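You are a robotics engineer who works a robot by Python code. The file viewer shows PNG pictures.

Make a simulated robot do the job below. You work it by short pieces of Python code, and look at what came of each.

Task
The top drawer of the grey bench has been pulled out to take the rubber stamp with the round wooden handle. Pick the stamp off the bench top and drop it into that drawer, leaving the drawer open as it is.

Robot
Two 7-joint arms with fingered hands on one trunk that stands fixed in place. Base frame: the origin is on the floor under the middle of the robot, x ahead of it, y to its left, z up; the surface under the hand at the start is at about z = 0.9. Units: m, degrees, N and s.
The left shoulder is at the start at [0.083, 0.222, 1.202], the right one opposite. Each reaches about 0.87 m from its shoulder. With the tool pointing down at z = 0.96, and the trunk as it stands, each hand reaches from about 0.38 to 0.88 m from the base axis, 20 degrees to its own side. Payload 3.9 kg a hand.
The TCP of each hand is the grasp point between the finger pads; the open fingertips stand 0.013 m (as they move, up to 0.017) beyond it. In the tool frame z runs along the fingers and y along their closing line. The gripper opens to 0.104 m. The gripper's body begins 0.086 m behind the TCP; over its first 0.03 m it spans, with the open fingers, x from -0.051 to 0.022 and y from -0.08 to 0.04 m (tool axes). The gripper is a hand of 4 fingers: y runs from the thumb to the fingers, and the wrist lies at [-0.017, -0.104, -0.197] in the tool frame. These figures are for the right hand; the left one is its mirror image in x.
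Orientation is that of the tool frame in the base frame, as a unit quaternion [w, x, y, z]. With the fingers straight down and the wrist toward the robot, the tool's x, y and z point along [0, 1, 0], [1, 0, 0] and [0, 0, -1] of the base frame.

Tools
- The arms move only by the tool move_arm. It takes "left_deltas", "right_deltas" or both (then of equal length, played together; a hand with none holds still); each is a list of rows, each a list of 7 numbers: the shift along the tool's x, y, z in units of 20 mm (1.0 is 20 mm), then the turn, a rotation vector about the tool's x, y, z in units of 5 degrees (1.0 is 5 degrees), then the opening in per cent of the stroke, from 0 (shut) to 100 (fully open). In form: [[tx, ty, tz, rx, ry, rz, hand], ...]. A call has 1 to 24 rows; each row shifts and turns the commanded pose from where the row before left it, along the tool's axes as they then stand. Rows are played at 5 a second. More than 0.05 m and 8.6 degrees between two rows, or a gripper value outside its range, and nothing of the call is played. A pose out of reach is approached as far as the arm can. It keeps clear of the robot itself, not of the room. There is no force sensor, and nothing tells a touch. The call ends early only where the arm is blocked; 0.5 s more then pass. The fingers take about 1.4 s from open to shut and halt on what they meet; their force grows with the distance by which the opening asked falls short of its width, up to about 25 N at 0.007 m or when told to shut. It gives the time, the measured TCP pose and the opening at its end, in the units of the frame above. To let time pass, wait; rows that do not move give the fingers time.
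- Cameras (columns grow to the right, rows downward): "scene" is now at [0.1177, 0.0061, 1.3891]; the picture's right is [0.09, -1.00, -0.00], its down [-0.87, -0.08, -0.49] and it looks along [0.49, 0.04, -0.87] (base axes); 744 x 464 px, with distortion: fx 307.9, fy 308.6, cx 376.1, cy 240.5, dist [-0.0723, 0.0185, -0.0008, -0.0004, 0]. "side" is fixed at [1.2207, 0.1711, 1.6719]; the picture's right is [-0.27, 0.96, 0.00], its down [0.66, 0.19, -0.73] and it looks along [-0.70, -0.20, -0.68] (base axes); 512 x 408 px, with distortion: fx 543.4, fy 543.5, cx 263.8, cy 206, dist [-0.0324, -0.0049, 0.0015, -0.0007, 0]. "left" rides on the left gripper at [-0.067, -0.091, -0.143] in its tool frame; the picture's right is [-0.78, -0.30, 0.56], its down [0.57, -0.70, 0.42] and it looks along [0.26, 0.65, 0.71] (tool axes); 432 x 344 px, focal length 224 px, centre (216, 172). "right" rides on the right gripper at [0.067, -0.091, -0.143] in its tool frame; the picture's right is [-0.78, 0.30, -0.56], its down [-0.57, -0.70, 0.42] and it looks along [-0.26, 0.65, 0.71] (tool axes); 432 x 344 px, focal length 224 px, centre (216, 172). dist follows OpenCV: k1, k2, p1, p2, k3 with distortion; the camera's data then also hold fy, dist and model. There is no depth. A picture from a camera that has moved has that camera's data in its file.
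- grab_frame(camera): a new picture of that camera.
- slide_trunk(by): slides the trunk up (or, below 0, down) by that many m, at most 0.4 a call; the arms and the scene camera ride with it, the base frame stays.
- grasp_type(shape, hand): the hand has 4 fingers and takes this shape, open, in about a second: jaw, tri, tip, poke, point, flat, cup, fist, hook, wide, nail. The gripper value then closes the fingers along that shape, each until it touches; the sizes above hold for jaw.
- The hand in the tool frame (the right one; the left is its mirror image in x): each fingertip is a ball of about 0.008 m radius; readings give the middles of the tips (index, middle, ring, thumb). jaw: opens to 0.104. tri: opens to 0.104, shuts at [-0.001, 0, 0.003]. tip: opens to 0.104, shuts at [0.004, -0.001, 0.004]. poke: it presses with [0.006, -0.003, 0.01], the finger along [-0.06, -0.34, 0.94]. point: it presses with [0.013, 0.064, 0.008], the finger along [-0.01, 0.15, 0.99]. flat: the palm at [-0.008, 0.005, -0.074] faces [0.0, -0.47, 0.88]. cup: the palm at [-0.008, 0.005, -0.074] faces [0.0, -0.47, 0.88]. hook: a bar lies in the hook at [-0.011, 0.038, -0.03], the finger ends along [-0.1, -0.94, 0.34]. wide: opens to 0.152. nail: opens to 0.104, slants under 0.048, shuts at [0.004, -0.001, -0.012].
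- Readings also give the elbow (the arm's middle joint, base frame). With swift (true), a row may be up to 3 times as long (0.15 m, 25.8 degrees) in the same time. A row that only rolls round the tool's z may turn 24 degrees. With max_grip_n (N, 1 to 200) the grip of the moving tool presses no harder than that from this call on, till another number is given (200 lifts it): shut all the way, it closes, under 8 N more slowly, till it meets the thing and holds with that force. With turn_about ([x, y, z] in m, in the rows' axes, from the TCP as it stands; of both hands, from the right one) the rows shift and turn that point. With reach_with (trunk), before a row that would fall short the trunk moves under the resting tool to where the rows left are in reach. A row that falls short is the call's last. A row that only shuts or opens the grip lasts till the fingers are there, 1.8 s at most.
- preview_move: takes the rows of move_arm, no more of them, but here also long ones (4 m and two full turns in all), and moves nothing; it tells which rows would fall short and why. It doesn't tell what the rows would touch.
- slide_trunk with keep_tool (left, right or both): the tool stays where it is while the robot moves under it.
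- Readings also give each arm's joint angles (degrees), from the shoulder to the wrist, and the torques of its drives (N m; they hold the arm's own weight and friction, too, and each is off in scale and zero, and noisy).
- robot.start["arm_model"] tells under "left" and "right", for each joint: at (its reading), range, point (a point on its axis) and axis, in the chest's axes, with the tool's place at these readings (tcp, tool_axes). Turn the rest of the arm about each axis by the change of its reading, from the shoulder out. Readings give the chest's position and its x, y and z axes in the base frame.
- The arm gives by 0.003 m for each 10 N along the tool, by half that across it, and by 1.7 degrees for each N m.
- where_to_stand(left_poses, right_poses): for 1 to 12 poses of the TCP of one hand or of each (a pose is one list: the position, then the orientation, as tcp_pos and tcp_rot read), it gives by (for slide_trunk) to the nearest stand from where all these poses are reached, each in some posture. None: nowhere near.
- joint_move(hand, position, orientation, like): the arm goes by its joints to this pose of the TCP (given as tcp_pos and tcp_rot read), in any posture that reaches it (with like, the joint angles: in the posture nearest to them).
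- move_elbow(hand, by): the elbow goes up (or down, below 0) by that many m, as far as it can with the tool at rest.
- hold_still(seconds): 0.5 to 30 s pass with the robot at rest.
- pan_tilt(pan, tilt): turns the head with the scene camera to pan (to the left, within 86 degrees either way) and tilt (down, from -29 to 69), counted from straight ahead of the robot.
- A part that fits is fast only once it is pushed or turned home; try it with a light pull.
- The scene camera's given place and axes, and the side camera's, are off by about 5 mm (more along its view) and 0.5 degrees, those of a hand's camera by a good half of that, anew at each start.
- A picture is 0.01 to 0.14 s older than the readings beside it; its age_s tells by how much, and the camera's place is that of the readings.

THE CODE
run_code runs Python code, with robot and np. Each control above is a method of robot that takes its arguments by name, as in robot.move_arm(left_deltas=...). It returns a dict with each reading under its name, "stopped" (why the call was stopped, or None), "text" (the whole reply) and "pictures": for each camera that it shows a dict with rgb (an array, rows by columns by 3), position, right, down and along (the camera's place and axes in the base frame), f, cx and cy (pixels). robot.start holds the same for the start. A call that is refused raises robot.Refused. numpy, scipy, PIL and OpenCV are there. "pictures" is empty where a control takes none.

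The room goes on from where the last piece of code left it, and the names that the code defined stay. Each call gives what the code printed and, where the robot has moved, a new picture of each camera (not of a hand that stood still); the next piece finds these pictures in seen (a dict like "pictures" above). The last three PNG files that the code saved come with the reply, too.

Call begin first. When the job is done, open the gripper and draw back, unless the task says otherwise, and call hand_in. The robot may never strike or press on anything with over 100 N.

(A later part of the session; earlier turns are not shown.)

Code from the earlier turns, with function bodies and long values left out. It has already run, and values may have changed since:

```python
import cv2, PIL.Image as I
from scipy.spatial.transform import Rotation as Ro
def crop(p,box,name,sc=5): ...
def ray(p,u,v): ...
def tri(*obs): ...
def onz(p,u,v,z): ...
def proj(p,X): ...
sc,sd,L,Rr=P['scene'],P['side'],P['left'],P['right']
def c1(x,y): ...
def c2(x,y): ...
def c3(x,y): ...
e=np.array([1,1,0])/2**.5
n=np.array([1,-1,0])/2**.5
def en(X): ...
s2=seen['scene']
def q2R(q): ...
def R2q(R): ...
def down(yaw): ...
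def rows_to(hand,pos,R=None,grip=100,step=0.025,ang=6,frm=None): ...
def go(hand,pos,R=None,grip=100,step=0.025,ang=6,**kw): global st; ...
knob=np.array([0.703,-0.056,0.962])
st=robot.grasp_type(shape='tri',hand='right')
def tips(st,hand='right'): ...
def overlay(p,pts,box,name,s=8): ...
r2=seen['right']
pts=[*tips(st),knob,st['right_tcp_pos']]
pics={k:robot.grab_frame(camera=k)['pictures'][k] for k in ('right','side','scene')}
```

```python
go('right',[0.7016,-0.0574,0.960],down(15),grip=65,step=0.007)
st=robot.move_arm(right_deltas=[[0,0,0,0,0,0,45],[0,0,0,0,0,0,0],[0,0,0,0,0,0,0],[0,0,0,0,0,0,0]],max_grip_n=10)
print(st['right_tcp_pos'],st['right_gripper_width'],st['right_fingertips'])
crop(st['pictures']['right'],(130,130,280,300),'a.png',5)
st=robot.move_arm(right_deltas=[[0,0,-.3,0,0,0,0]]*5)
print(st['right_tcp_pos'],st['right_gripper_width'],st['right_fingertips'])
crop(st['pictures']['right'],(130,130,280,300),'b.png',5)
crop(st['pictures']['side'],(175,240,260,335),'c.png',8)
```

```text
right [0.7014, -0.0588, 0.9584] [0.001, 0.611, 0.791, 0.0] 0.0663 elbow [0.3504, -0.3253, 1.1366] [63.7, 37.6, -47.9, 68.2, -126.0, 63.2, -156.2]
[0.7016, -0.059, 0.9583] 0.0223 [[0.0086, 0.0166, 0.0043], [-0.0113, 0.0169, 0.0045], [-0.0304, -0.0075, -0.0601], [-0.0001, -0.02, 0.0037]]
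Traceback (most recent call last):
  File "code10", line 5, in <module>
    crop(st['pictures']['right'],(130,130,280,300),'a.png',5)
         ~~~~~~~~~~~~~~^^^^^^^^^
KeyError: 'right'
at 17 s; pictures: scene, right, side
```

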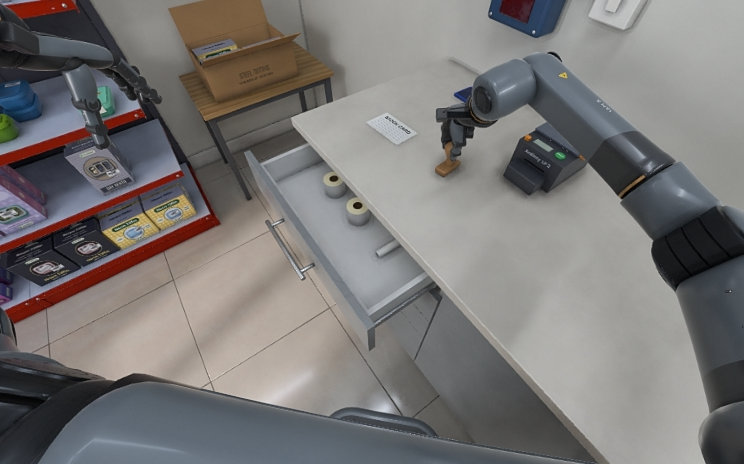

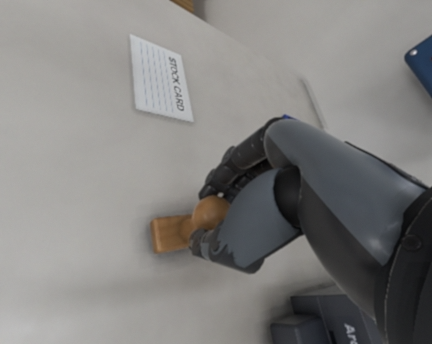

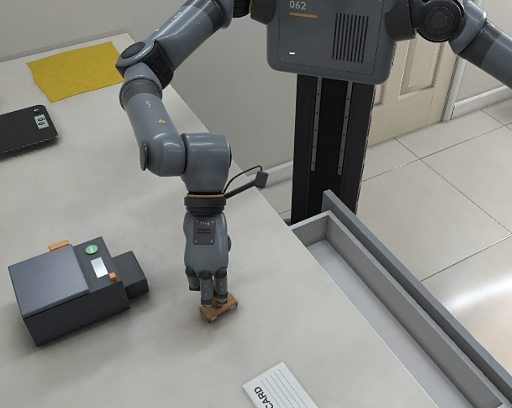

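```python
def pic(k): return robot.grab_frame(camera=k)['pictures'][k]
crop(seen['right'],(130,130,280,300),'a.png',5)
st=robot.move_arm(right_deltas=[[0,0,-.3,0,0,0,0]]*5)
print(st['right_tcp_pos'],st['right_gripper_width'],st['right_fingertips'])
crop(pic('right'),(130,130,280,300),'b.png',5)
crop(pic('side'),(175,240,260,335),'c.png',8)
```

```text
[0.7017, -0.0575, 0.9882] 0.0218 [[0.0086, 0.0166, 0.0043], [-0.0113, 0.0169, 0.0045], [-0.0303, -0.0057, -0.0642], [-0.0001, -0.02, 0.0037]]
at 19 s; pictures: scene, right, side, a.png, b.png, c.png
```

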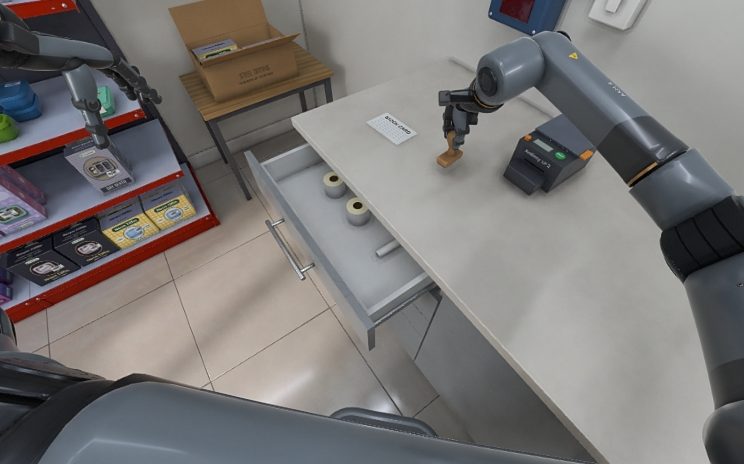

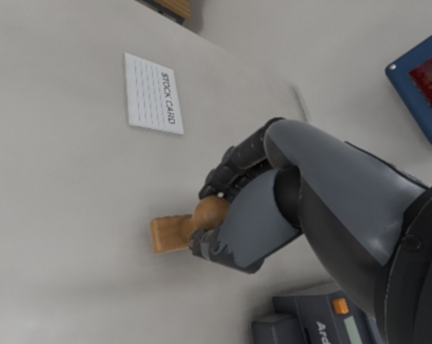

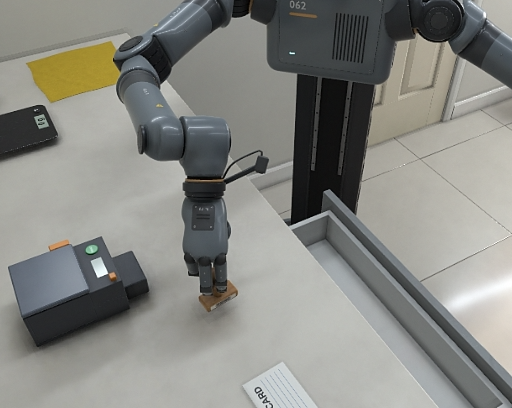

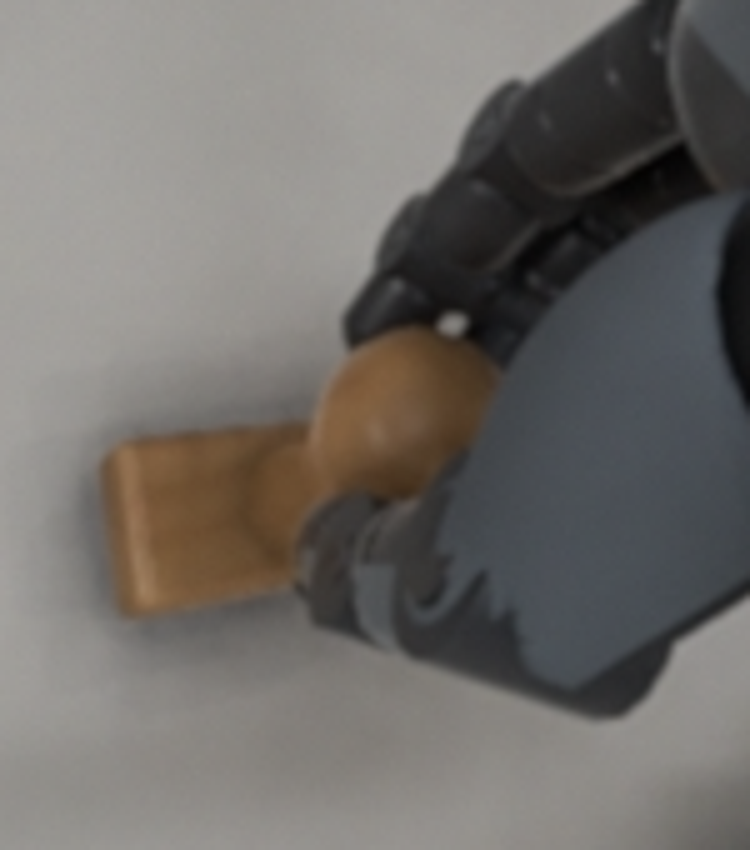

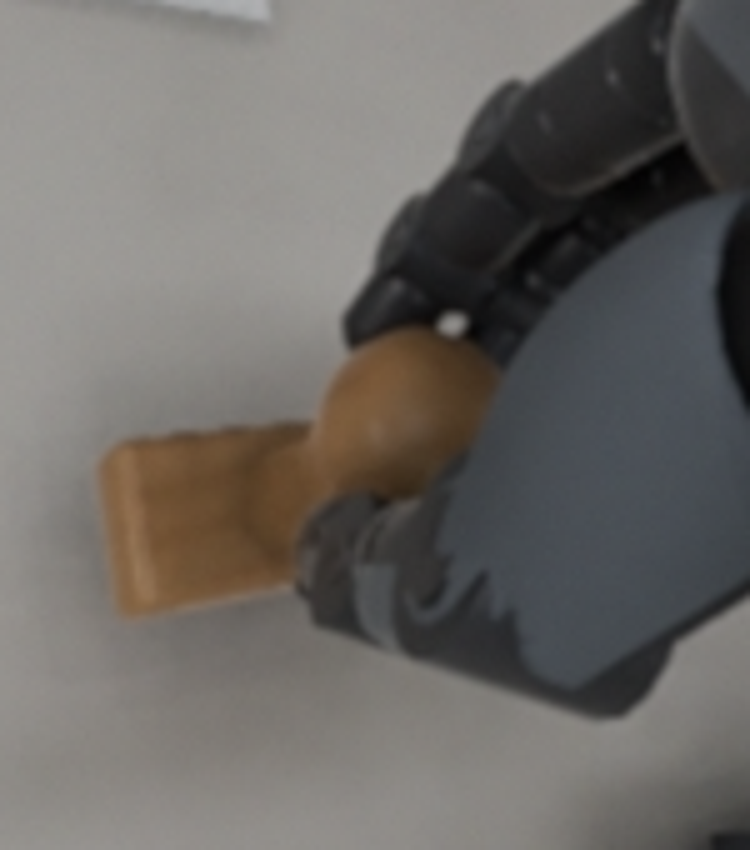

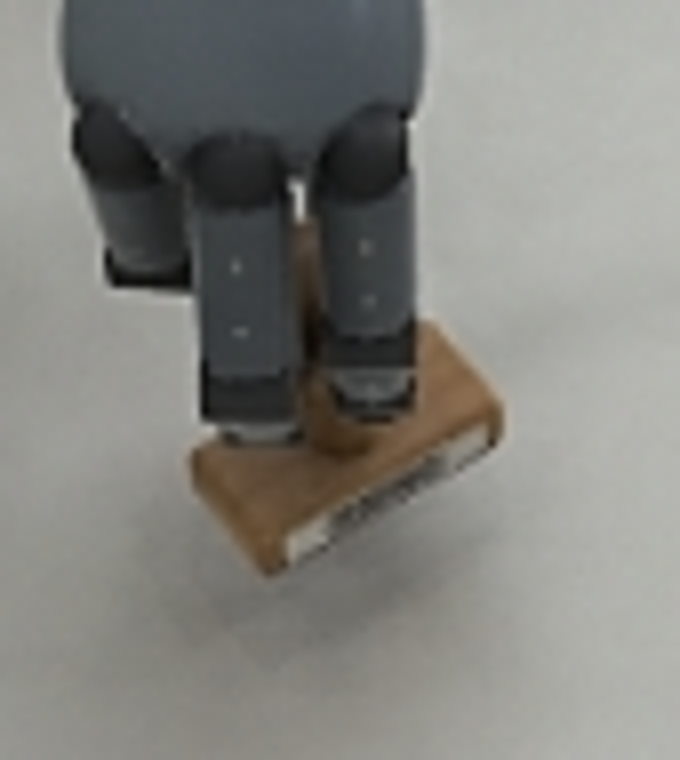

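```python
go('right',[0.7017,-0.0575,1.02],down(15),grip=0,step=0.012)
hov=0.45*e+0.255*n+np.array([0,0,1.0])
print(robot.preview_move(right_deltas=rows_to('right',hov,down(45),0,step=0.016))['text'])
go('right',hov,down(45),grip=0,step=0.016)
st=robot.pan_tilt(pan=25,tilt=58)
print(st['text'])
```

```text
right [0.7012, -0.0594, 1.0205] [0.0, 0.607, 0.794, 0.0] 0.0218 elbow [0.3514, -0.3278, 1.1606] [67.9, 39.0, -44.9, 69.4, -123.4, 69.3, -157.7]
every row is in reach
right fingertips at the last pose, as now bent (base frame): [[0.505, 0.156, 0.998], [0.518, 0.143, 0.998], [0.517, 0.114, 1.066], [0.484, 0.124, 0.999]]
right [0.4993, 0.1377, 1.0016] [0.0, 0.382, 0.924, -0.001] 0.0091 elbow [0.3614, -0.2751, 1.1323] [67.4, 27.8, -52.9, 94.1, -123.8, 72.3, -153.0]
t: 24.9
left_tcp_pos: [0.4697, 0.4692, 1.1383]
left_tcp_rot: [0.001, 0.706, 0.708, 0.0]
left_gripper_width: 0.1035
left_shape: jaw
left_fingertips: [[-0.0121, 0.0596, 0.0024], [0.0111, 0.0597, 0.0036], [0.0347, 0.0605, 0.0003], [0.0004, -0.0597, 0.0005]]
left_joint angles: [6.1, 61.8, 32.6, 120.4, 67.3, -100.6, 14.7]
left_joint torques: [7.37, 11.76, 5.77, 1.34, -0.85, 0.72, 0.13]
left_elbow: [0.1197, 0.485, 1.0849]
right_tcp_pos: [0.4995, 0.1374, 1.0017]
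right_tcp_rot: [-0.001, 0.382, 0.924, -0.001]
right_gripper_width: 0.0088
right_shape: tri
right_fingertips: [[0.0071, 0.0082, 0.0029], [-0.011, 0.0121, 0.0045], [-0.0308, -0.0034, -0.0641], [-0.0001, -0.0115, 0.0024]]
right_joint angles: [67.3, 27.8, -52.9, 94.1, -123.8, 72.3, -153.0]
right_joint torques: [21.83, 2.56, 7.33, 2.25, 0.33, -0.94, -0.1]
right_elbow: [0.3614, -0.2751, 1.1323]
trunk travel left (down, up): [-0.656, 0.284]
chest position: [0.0008, -0.0001, 1.203]
chest axes: [[1.0, 0.0, -0.0002], [0.0, 1.0, -0.0001], [0.0002, 0.0001, 1.0]]
head pan, tilt: [25.0, 58.1]
at 25 s; pictures: scene, right, side
```

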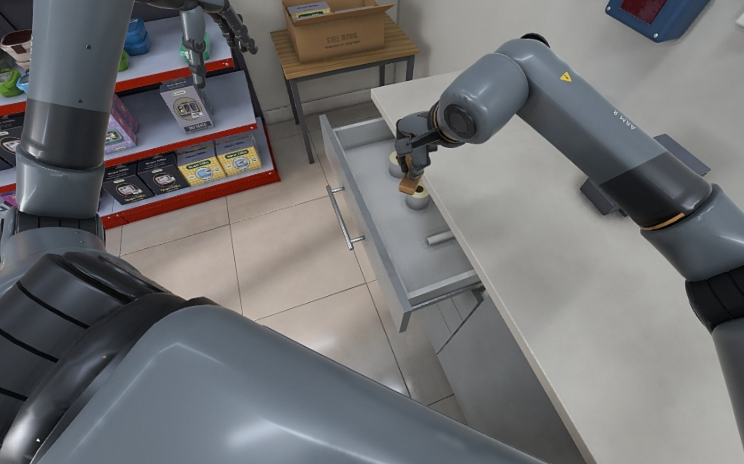

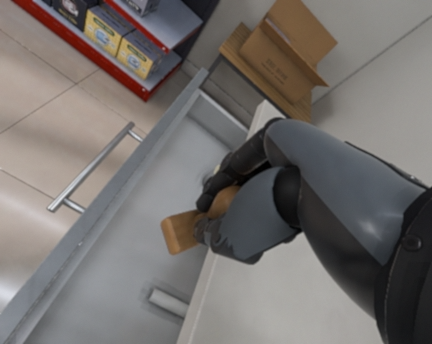

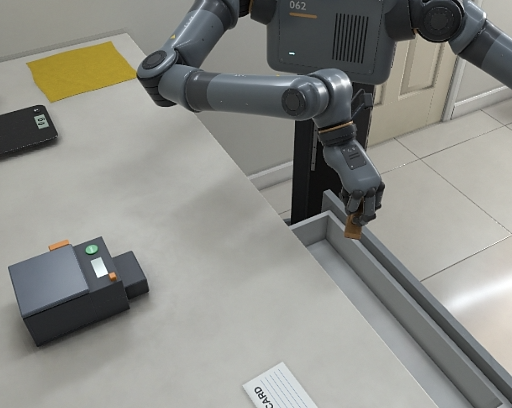

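```python
crop(seen['right'],(130,130,280,300),'a.png',5)
crop(seen['side'],(315,170,400,255),'b.png',9)
crop(seen['scene'],(375,120,460,215),'c.png',9)
```

```text
at 25 s; pictures: a.png, b.png, c.png
```

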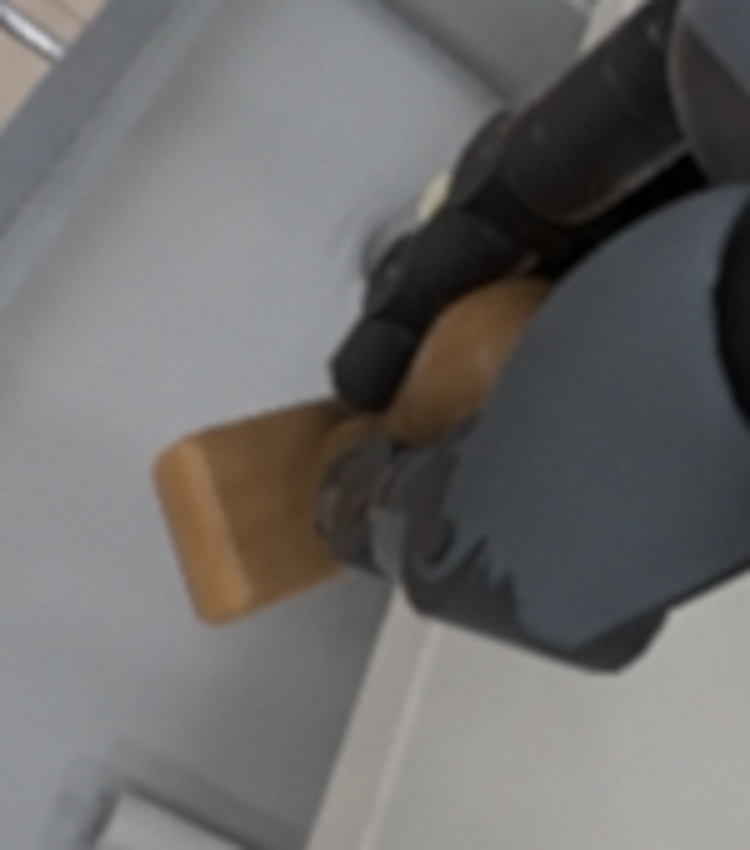

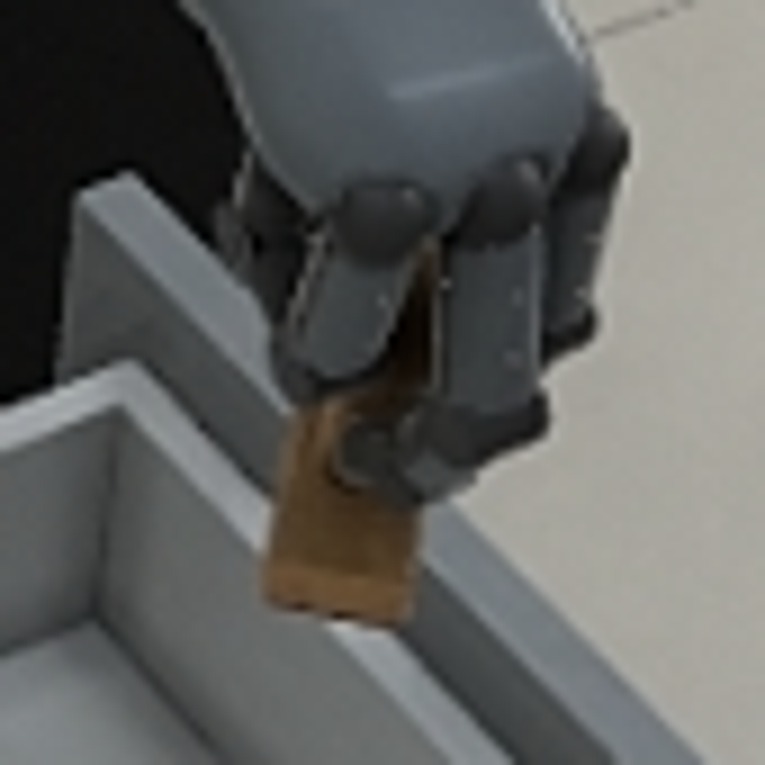

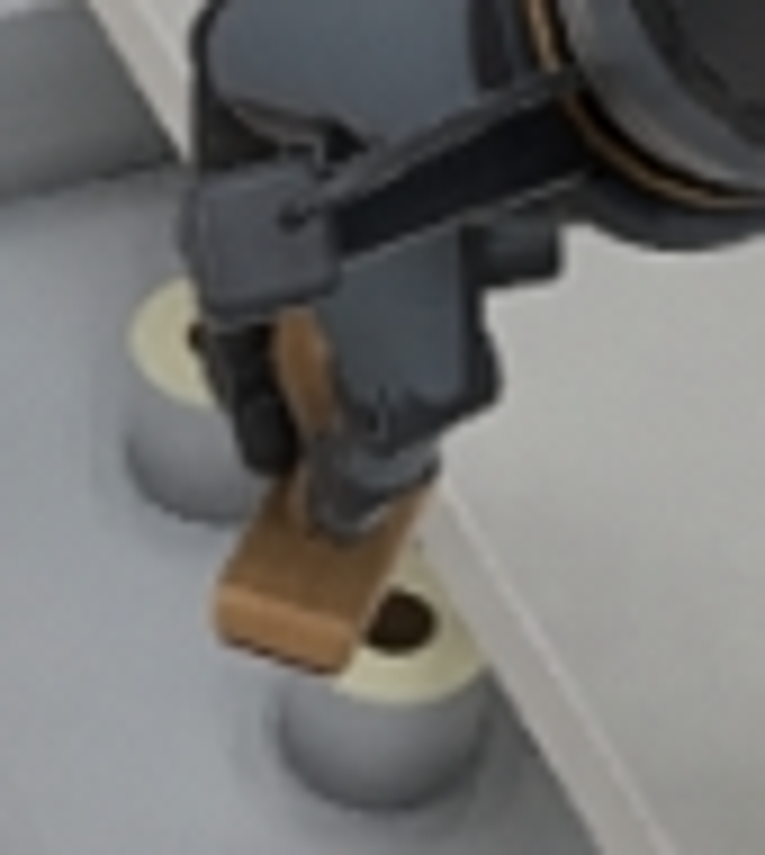

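```python
from scipy.optimize import least_squares
r3,sd3,sc3=seen['right'],seen['side'],seen['scene']
A=lambda x,y:(r3,130+x/5-.5,130+y/5-.5)
B=lambda x,y:(sd3,315+x/9-.5,170+y/9-.5)
C=lambda x,y:(sc3,375+x/9-.5,120+y/9-.5)
a,b,h=0.031,0.0135,0.013
obs=[((-a,b,h),A(190,440)),((-a,-b,h),A(252,610)),((-a,b,0),A(152,470)),((-a,-b,0),A(205,627)),
((-a,b,h),C(213,593)),((-a,-b,h),C(360,625)),((-a,b,0),C(218,640)),((-a,-b,0),C(343,674)),((a,-b,h),C(434,488)),
((a,-b,h),B(263,560)),((a,b,h),B(418,575)),((a,-b,0),B(266,603)),((a,b,0),B(410,627)),((-a,-b,h),B(298,408))]
def res(x):
    R=Ro.from_rotvec(x[3:]);return np.concatenate([proj(o[0],x[:3]+R.apply(X))[0]-o[1:] for X,o in obs])
r=least_squares(res,[.5,.137,.96,0,0,0]);print(r.x,np.degrees(r.x[3:]),r.fun.round(1))
Rs=Ro.from_rotvec(r.x[3:])
cor=np.array([r.x[:3]+Rs.apply([i*a,j*b,-.003]) for i in(-1,1) for j in (-1,1)])
print([en(c) for c in cor],en(np.array(st['right_tcp_pos'])),Rs.apply([0,0,1]))
print('edge right cam',[en(onz(r3,*q,.902)) for q in [(191,344),(216,256)]])
print('tube', en(tri((r3,151,295),(sc3,428,240.5),(s2,502,380),c1(685,638))[0]))
crop(r3,(0,50,290,344),'a.png',3)
crop(sc3,(310,100,500,340),'b.png',4)
```

```text
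[0.50254667 0.13853155 0.96439916 0.06450048 0.07468323 0.08355995] [3.6956053  4.27903406 4.78763235] [ 0.   1.  -1.1  0.   0.1 -1.4  0.  -1.3  2.1  0.9  0.1  2.   0.5  0.7
  0.6  1.5  0.6 -4.5  0.9  1.9 -1.   1.6  0.3  1.8 -0.5  0.6 -0.1 -6.5]
[array([0.421, 0.247, 0.963]), array([0.438, 0.227, 0.965]), array([0.468, 0.287, 0.958]), array([0.486, 0.267, 0.96 ])] [0.45  0.256 1.002] [ 0.07716636 -0.06120497  0.99513783]
edge right cam [array([0.377, 0.326, 0.902]), array([0.467, 0.323, 0.902])]
tube [0.418 0.304 0.785]
at 25 s; pictures: a.png, b.png
```

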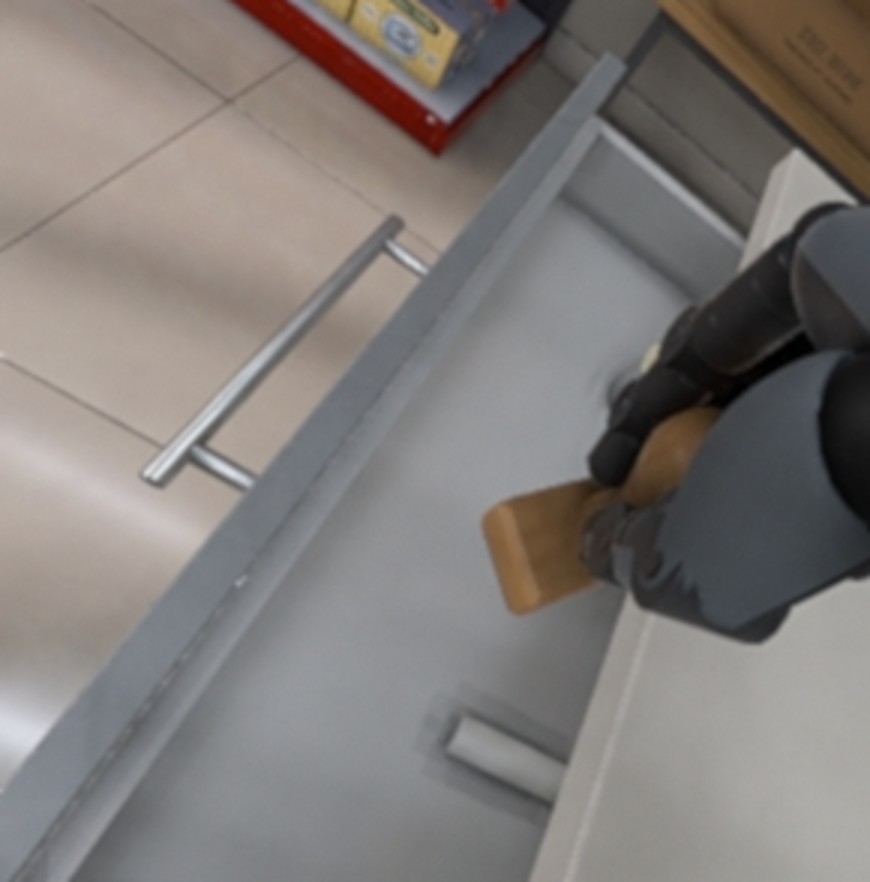

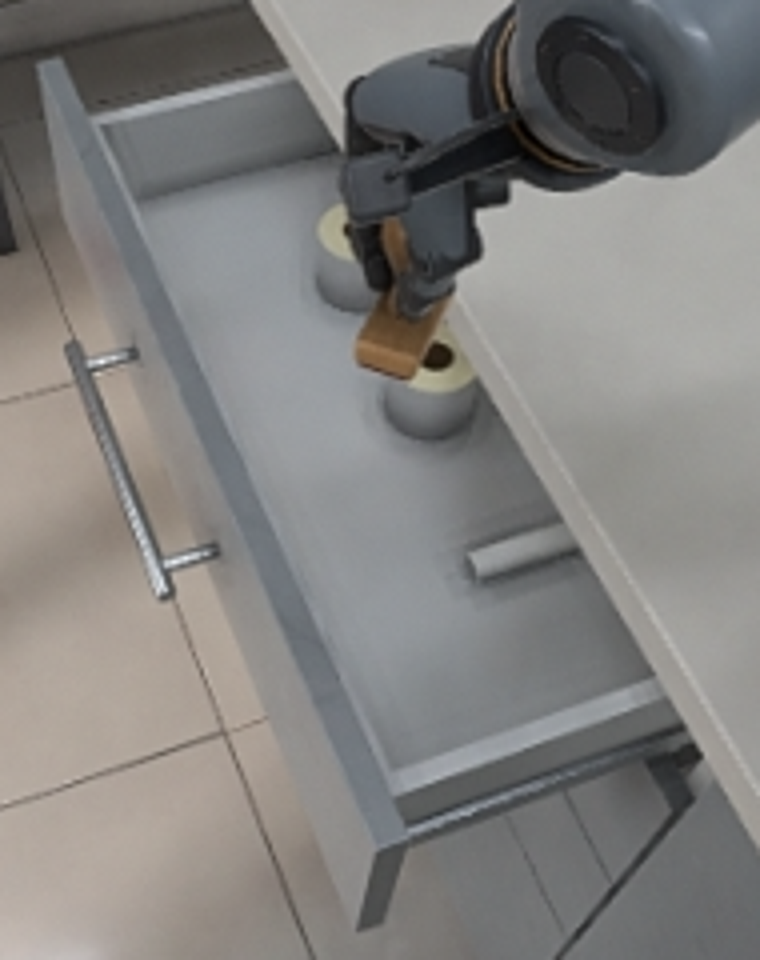

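```python
D=lambda x,y:(r3,x/3-.5,50+y/3-.5)
E=lambda x,y:(sc3,310+x/4-.5,100+y/4-.5)
X,er=tri(D(600,127),E(105,124),c1(183,303));print(en(X),er)
def one(o,ev):
    p,d=ray(*o);return en(p+d*(ev-p@e)/(d@e))
for o in (D(565,198),D(690,298),E(145,201),E(335,153),c1(245,372),c1(430,272)): print(one(o,X@e))
tgt=lambda z:0.44*e+0.252*n+np.array([0,0,z])
rows=rows_to('right',tgt(.805),down(45),0,step=0.012)
print(robot.preview_move(right_deltas=rows)['text'])
go('right',tgt(.96),down(45),grip=0,step=0.012)
go('right',tgt(.88),down(45),grip=0,step=0.01)
print(en(np.array(st['right_tcp_pos'])),st['chest position'])
```

```text
[0.779 0.191 0.858] [0.001, 0.0014, 0.0006]
[0.779 0.202 0.785]
[0.779 0.333 0.784]
[0.779 0.213 0.786]
[0.779 0.361 0.787]
[0.779 0.209 0.787]
[0.779 0.358 0.788]
every row is in reach
right fingertips at the last pose, as now bent (base frame): [[0.489, 0.145, 0.802], [0.505, 0.135, 0.801], [0.507, 0.11, 0.869], [0.48, 0.126, 0.803]]
right [0.4881, 0.1356, 0.9597] [-0.001, 0.382, 0.924, -0.001] 0.0088 elbow [0.3555, -0.2853, 1.1158] [63.8, 28.6, -56.4, 96.3, -127.2, 68.9, -150.9]
right [0.49, 0.132, 0.8787] [0.001, 0.381, 0.924, 0.003] 0.0082 elbow [0.3361, -0.287, 1.0794] [57.0, 27.1, -60.8, 92.9, -134.0, 61.0, -152.0]
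[0.44  0.253 0.879] [0.0007, -0.0003, 1.2025]
at 28 s; pictures: scene, right, side
```

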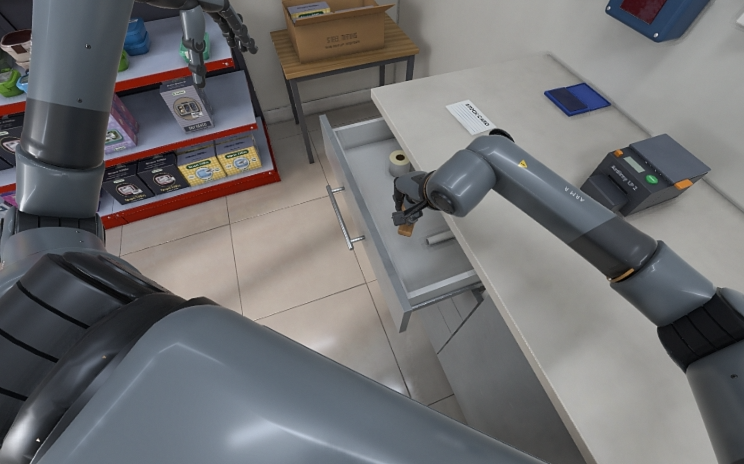

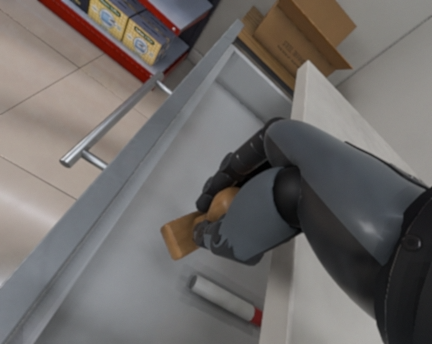

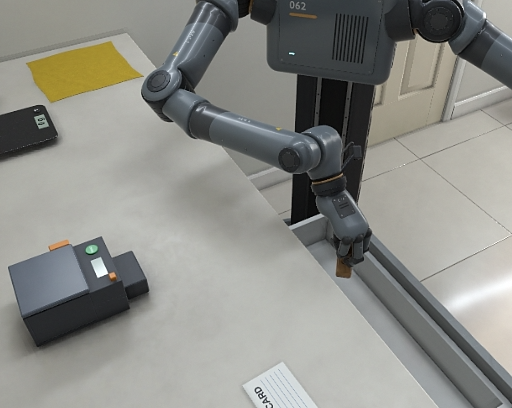

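```python
r4,sd4,sc4=seen['right'],seen['side'],seen['scene']
crop(r4,(140,170,290,344),'a.png',6)
crop(r4,(170,10,320,160),'b.png',6)
crop(L,(330,200,432,300),'c.png',8)
```

```text
at 28 s; pictures: a.png, b.png, c.png
```

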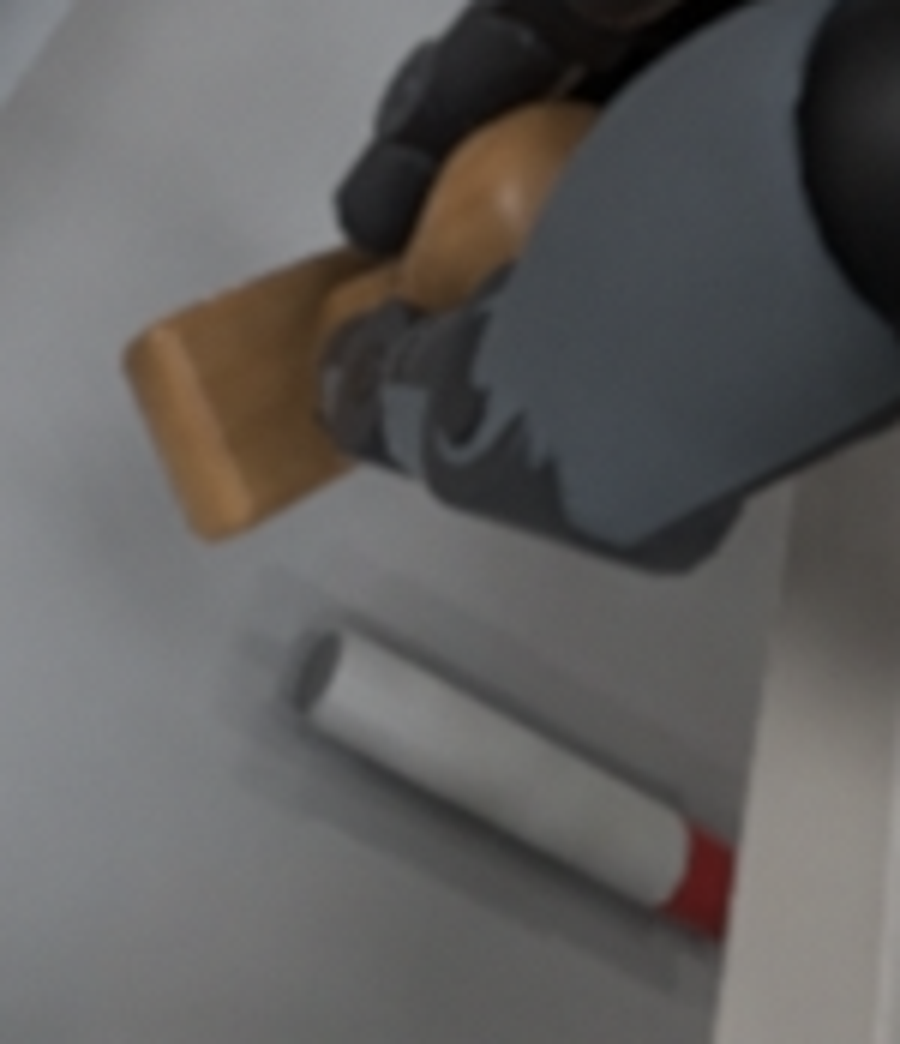

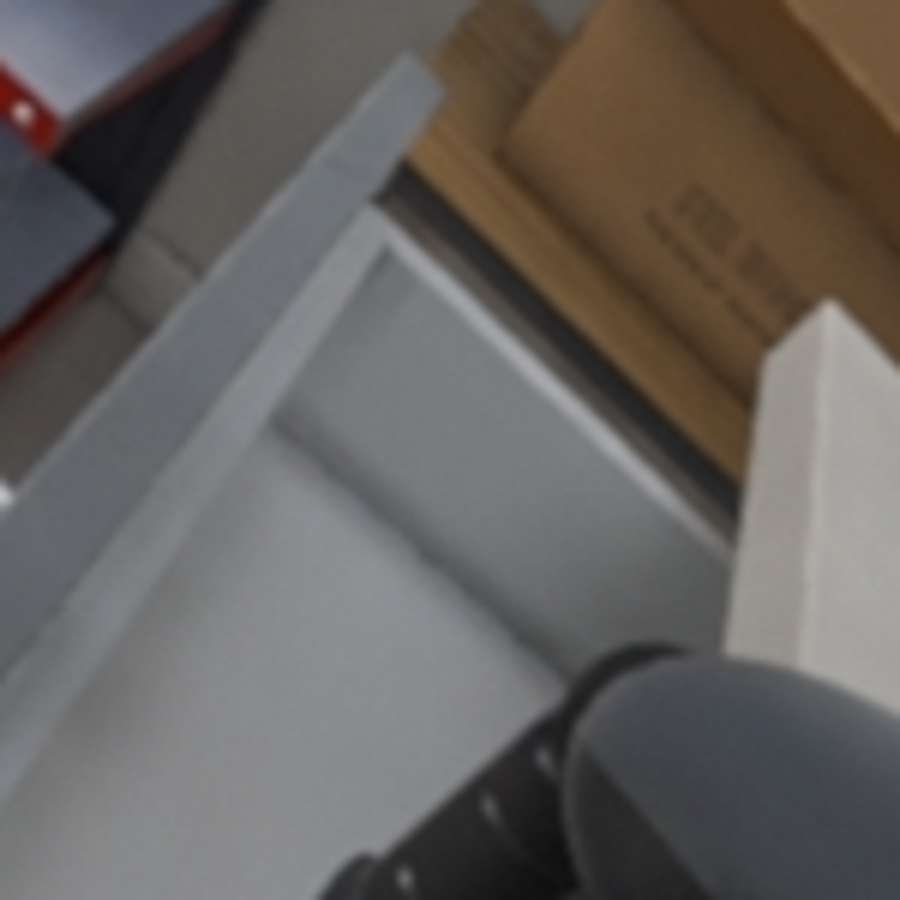

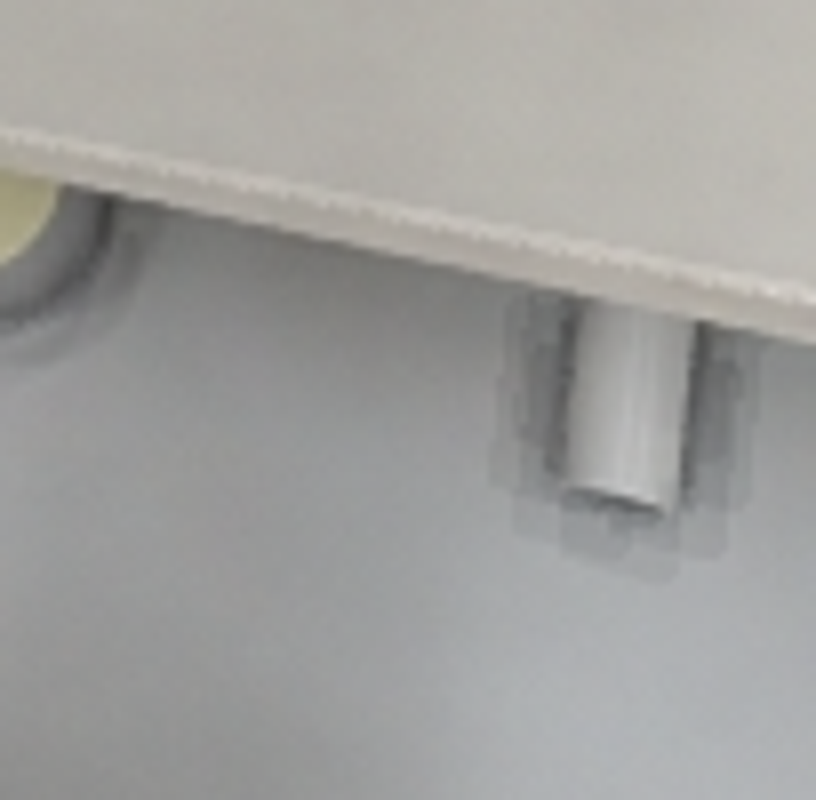

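```python
F=lambda x,y:(r4,140+x/6-.5,170+y/6-.5)
G=lambda x,y:(r4,170+x/6-.5,10+y/6-.5)
H=lambda x,y:(L,330+x/8-.5,200+y/8-.5)
X,er=tri(F(320,672),H(612,503),c1(683,640),E(473,568),D(452,735));print('marker end',en(X),er)
X,er=tri(F(320,672),H(612,503));print('marker end',en(X),er)
X,er=tri(G(390,247),D(600,127),E(105,124),c1(183,303));print('far top',en(X),er)
for o in (G(280,420),G(565,685)): print(one(o,X@e))
X,er=tri(G(390,247),D(600,127));print('far top',en(X),er)
for o in (G(280,420),G(565,685)): print(one(o,X@e))
```

```text
marker end [0.423 0.31  0.769] [0.0024, 0.0037, 0.002, 0.0016, 0.0029]
marker end [0.424 0.314 0.757] [0.0015, 0.0015]
far top [0.806 0.195 0.836] [0.0023, 0.0038, 0.0025, 0.0017]
[0.806 0.2   0.762]
[0.806 0.348 0.758]
far top [0.819 0.193 0.829] [0.0017, 0.0017]
[0.819 0.201 0.755]
[0.819 0.352 0.751]
at 28 s; pictures: none, as the robot has not moved
```

```python
go('right',tgt(.82),down(45),grip=0,step=0.007)
print(en(np.array(st['right_tcp_pos'])),st['right_joint torques'])
crop(pic('right'),(110,130,310,344),'a.png',4)
crop(pic('side'),(260,150,420,330),'b.png',5)
crop(pic('scene'),(350,160,500,320),'c.png',5)
```

```text
right [0.4881, 0.1316, 0.8221] [-0.002, 0.385, 0.923, -0.002] 0.008 elbow [0.329, -0.2794, 1.062] [54.0, 24.9, -64.8, 87.7, -137.5, 55.2, -151.6]
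[0.438 0.252 0.822] [20.21, 0.02, 6.74, 4.05, 0.29, -0.95, -0.07]
at 31 s; pictures: scene, right, side, a.png, b.png, c.png
```

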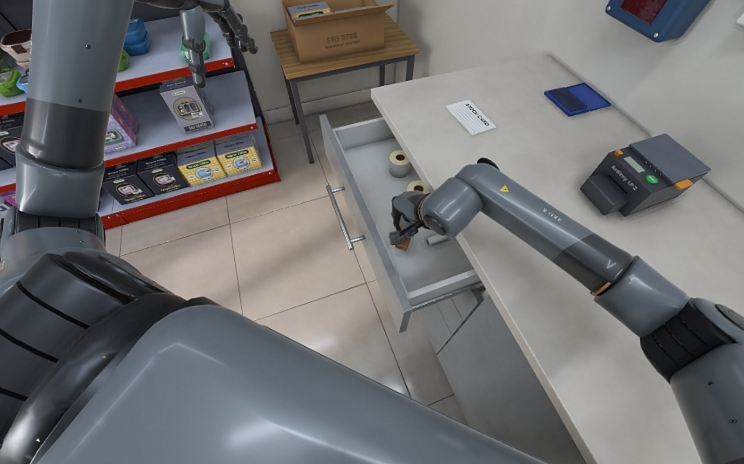

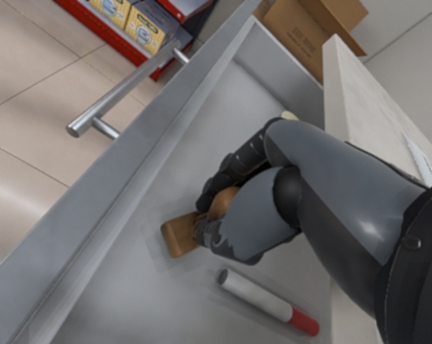

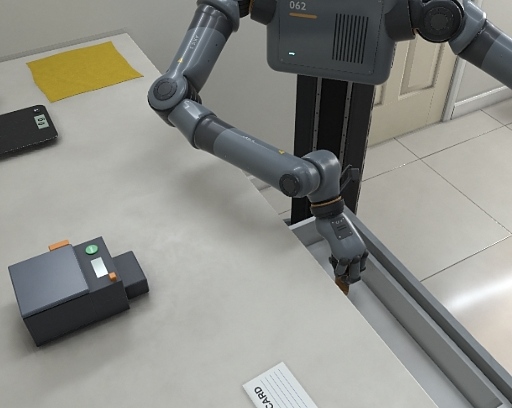

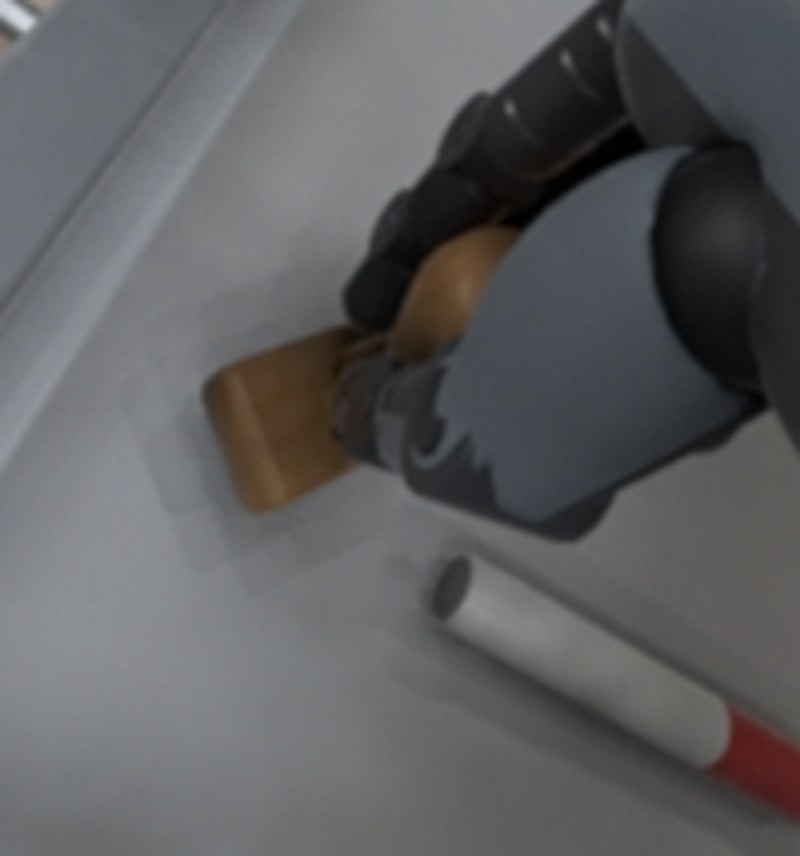

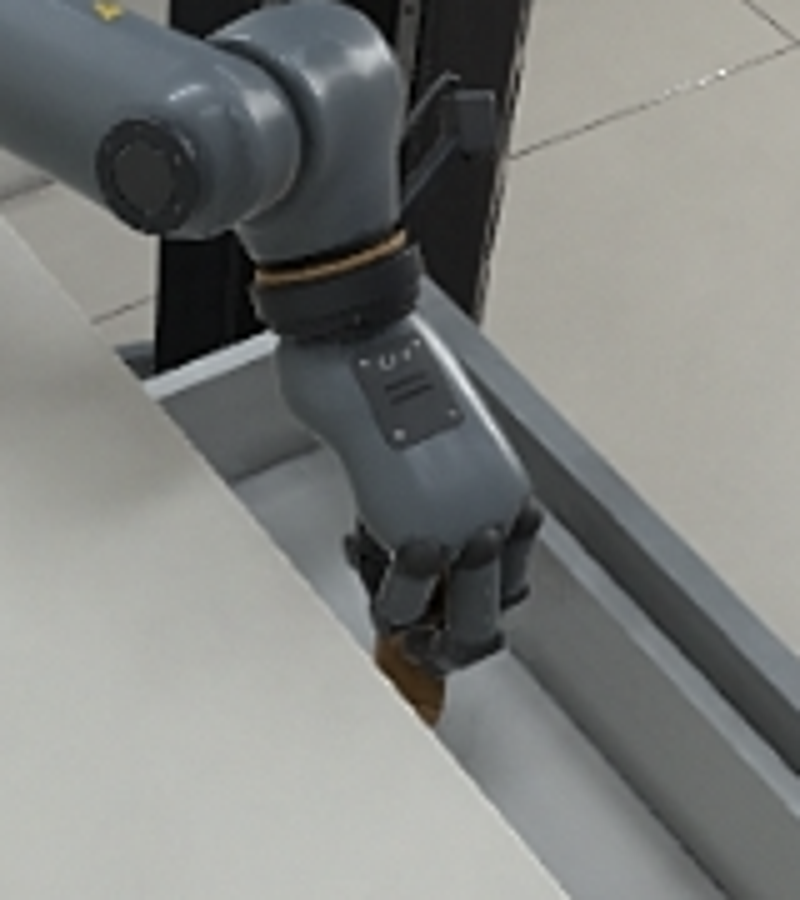

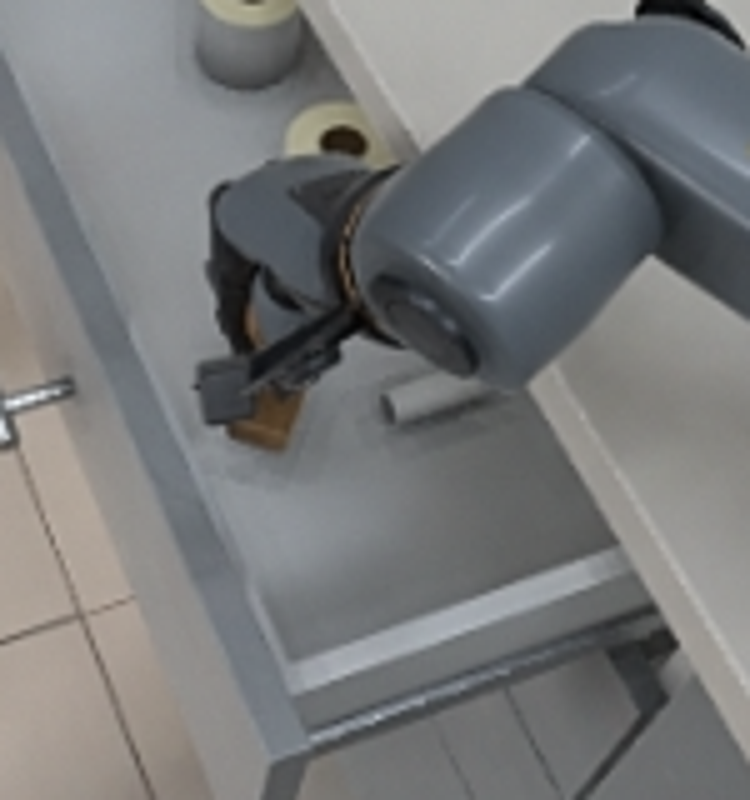

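```python
st=robot.move_arm(right_deltas=[[0,0,.175,0,0,0,0]]*4)
print(st['stopped'],en(np.array(st['right_tcp_pos'])),st['right_joint torques'],st['right_gripper_width'])
r6=pic('right')
crop(r6,(110,130,310,344),'a.png',4)
```

```text
None [0.44  0.252 0.808] [20.02, 0.16, 6.58, 3.47, 0.28, -0.93, -0.06] 0.008
at 32 s; pictures: scene, right, side, a.png
```

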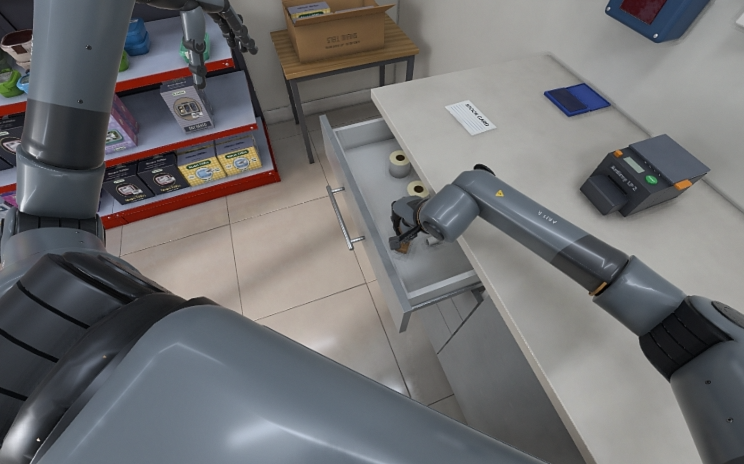

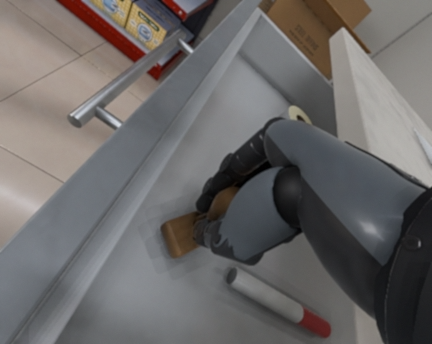

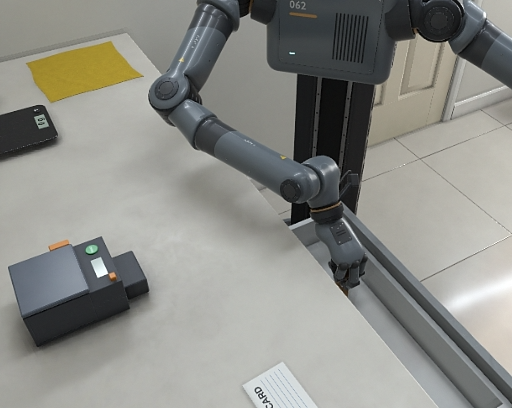

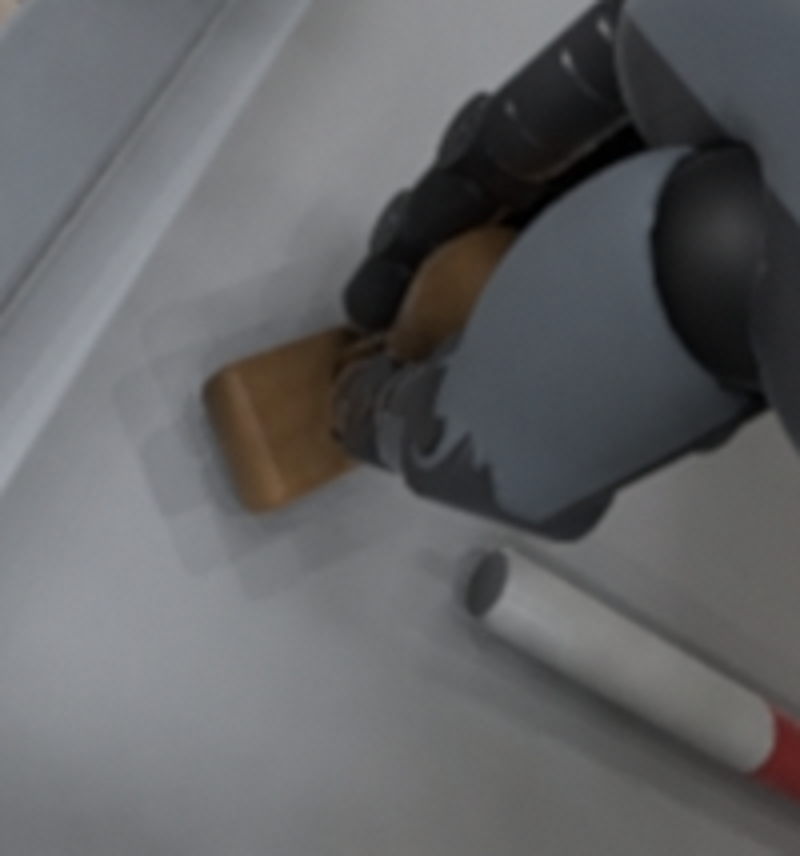

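```python
X,er=tri(F(320,672),(r6,110+488/4-.5,130+584/4-.5),D(452,735));print('marker end',en(X),er)
st=robot.move_arm(right_deltas=[[0,0,.1,0,0,0,0]]*2)
print(st['stopped'],en(np.array(st['right_tcp_pos'])),st['right_joint torques'],st['right_gripper_width'])
st=robot.move_arm(right_deltas=[[0,0,0,0,0,0,g] for g in (10,15,20,25,30,36,42,50,58,58)])
print(st['stopped'],en(np.array(st['right_tcp_pos'])),st['right_gripper_width'],st['right_fingertips'])
crop(pic('right'),(110,130,310,344),'a.png',4)
```

```text
marker end [0.42  0.307 0.771] [0.0009, 0.0001, 0.0008]
None [0.441 0.25  0.803] [20.0, 0.07, 6.57, 3.68, 0.28, -1.0, -0.06] 0.008
None [0.441 0.25  0.803] 0.0595 [[0.0099, 0.0382, 0.0044], [-0.0109, 0.038, 0.0037], [-0.03, -0.0071, -0.0544], [0.0003, -0.0391, 0.0031]]
at 37 s; pictures: scene, right, side, a.png
```

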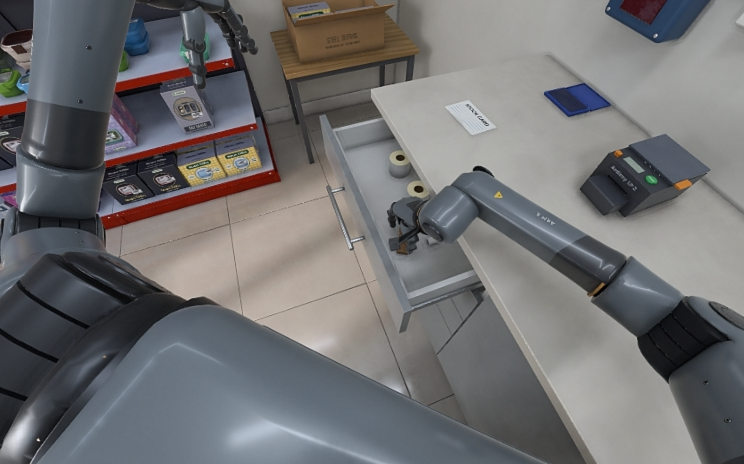

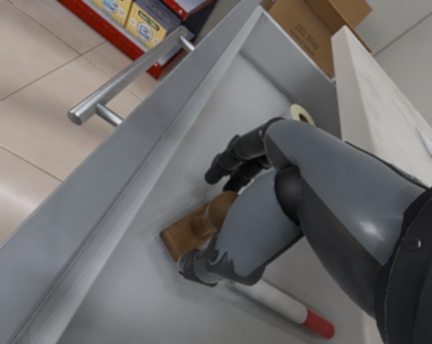

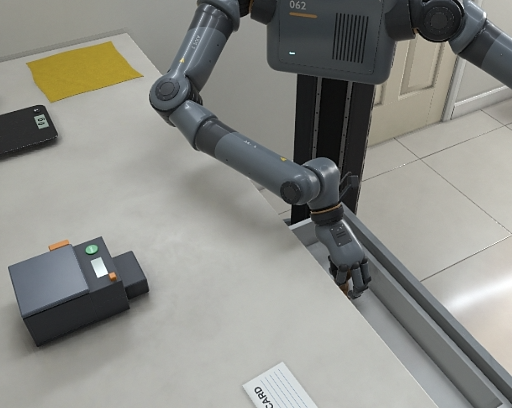

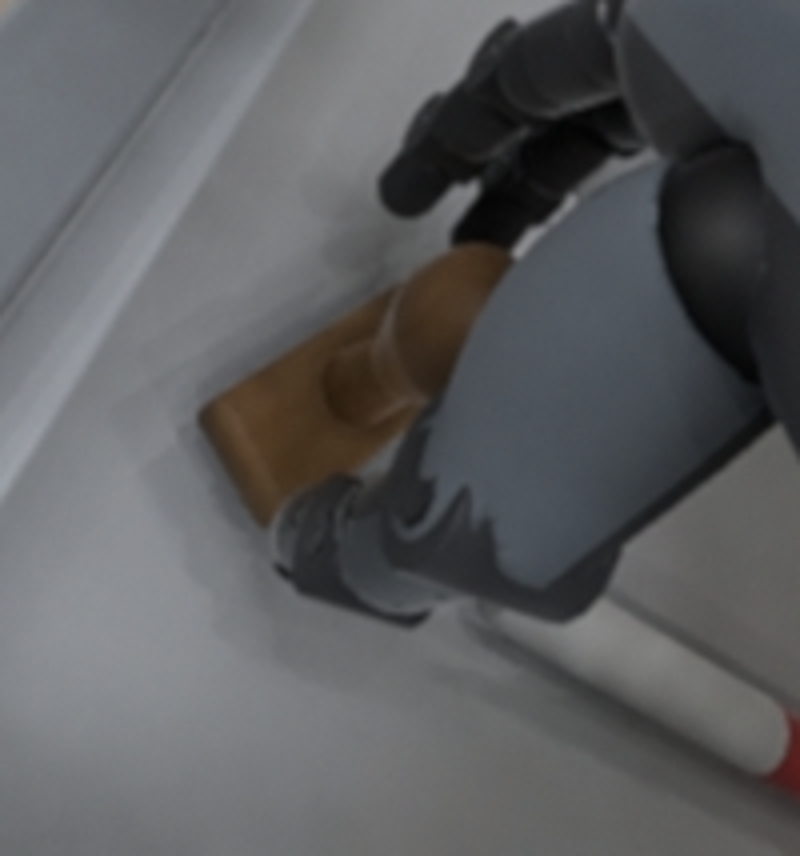

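```python
p=np.array(st['right_tcp_pos'])
go('right',p+[0,0,.07],down(45),grip=58,step=0.008)
go('right',p+[0,0,.22],down(45),grip=58,step=0.018)
crop(pic('right'),(80,100,310,344),'a.png',4)
print(robot.preview_move(right_deltas=rows_to('right',[0.55,-0.22,1.15],down(5),100))['text'])
```

```text
right [0.4895, 0.1336, 0.8744] [0.001, 0.382, 0.924, 0.001] 0.0595 elbow [0.347, -0.2894, 1.094] [59.8, 27.9, -64.5, 92.2, -132.6, 58.6, -149.4]
right [0.4897, 0.1347, 1.0231] [0.001, 0.382, 0.924, 0.001] 0.0595 elbow [0.3672, -0.2842, 1.1582] [71.5, 31.0, -55.1, 96.8, -120.0, 72.0, -149.7]
every row is in reach
right fingertips at the last pose, as now bent (base frame): [[0.585, -0.207, 1.145], [0.587, -0.228, 1.145], [0.544, -0.251, 1.203], [0.509, -0.224, 1.146]]
at 41 s; pictures: scene, right, side, a.png
```

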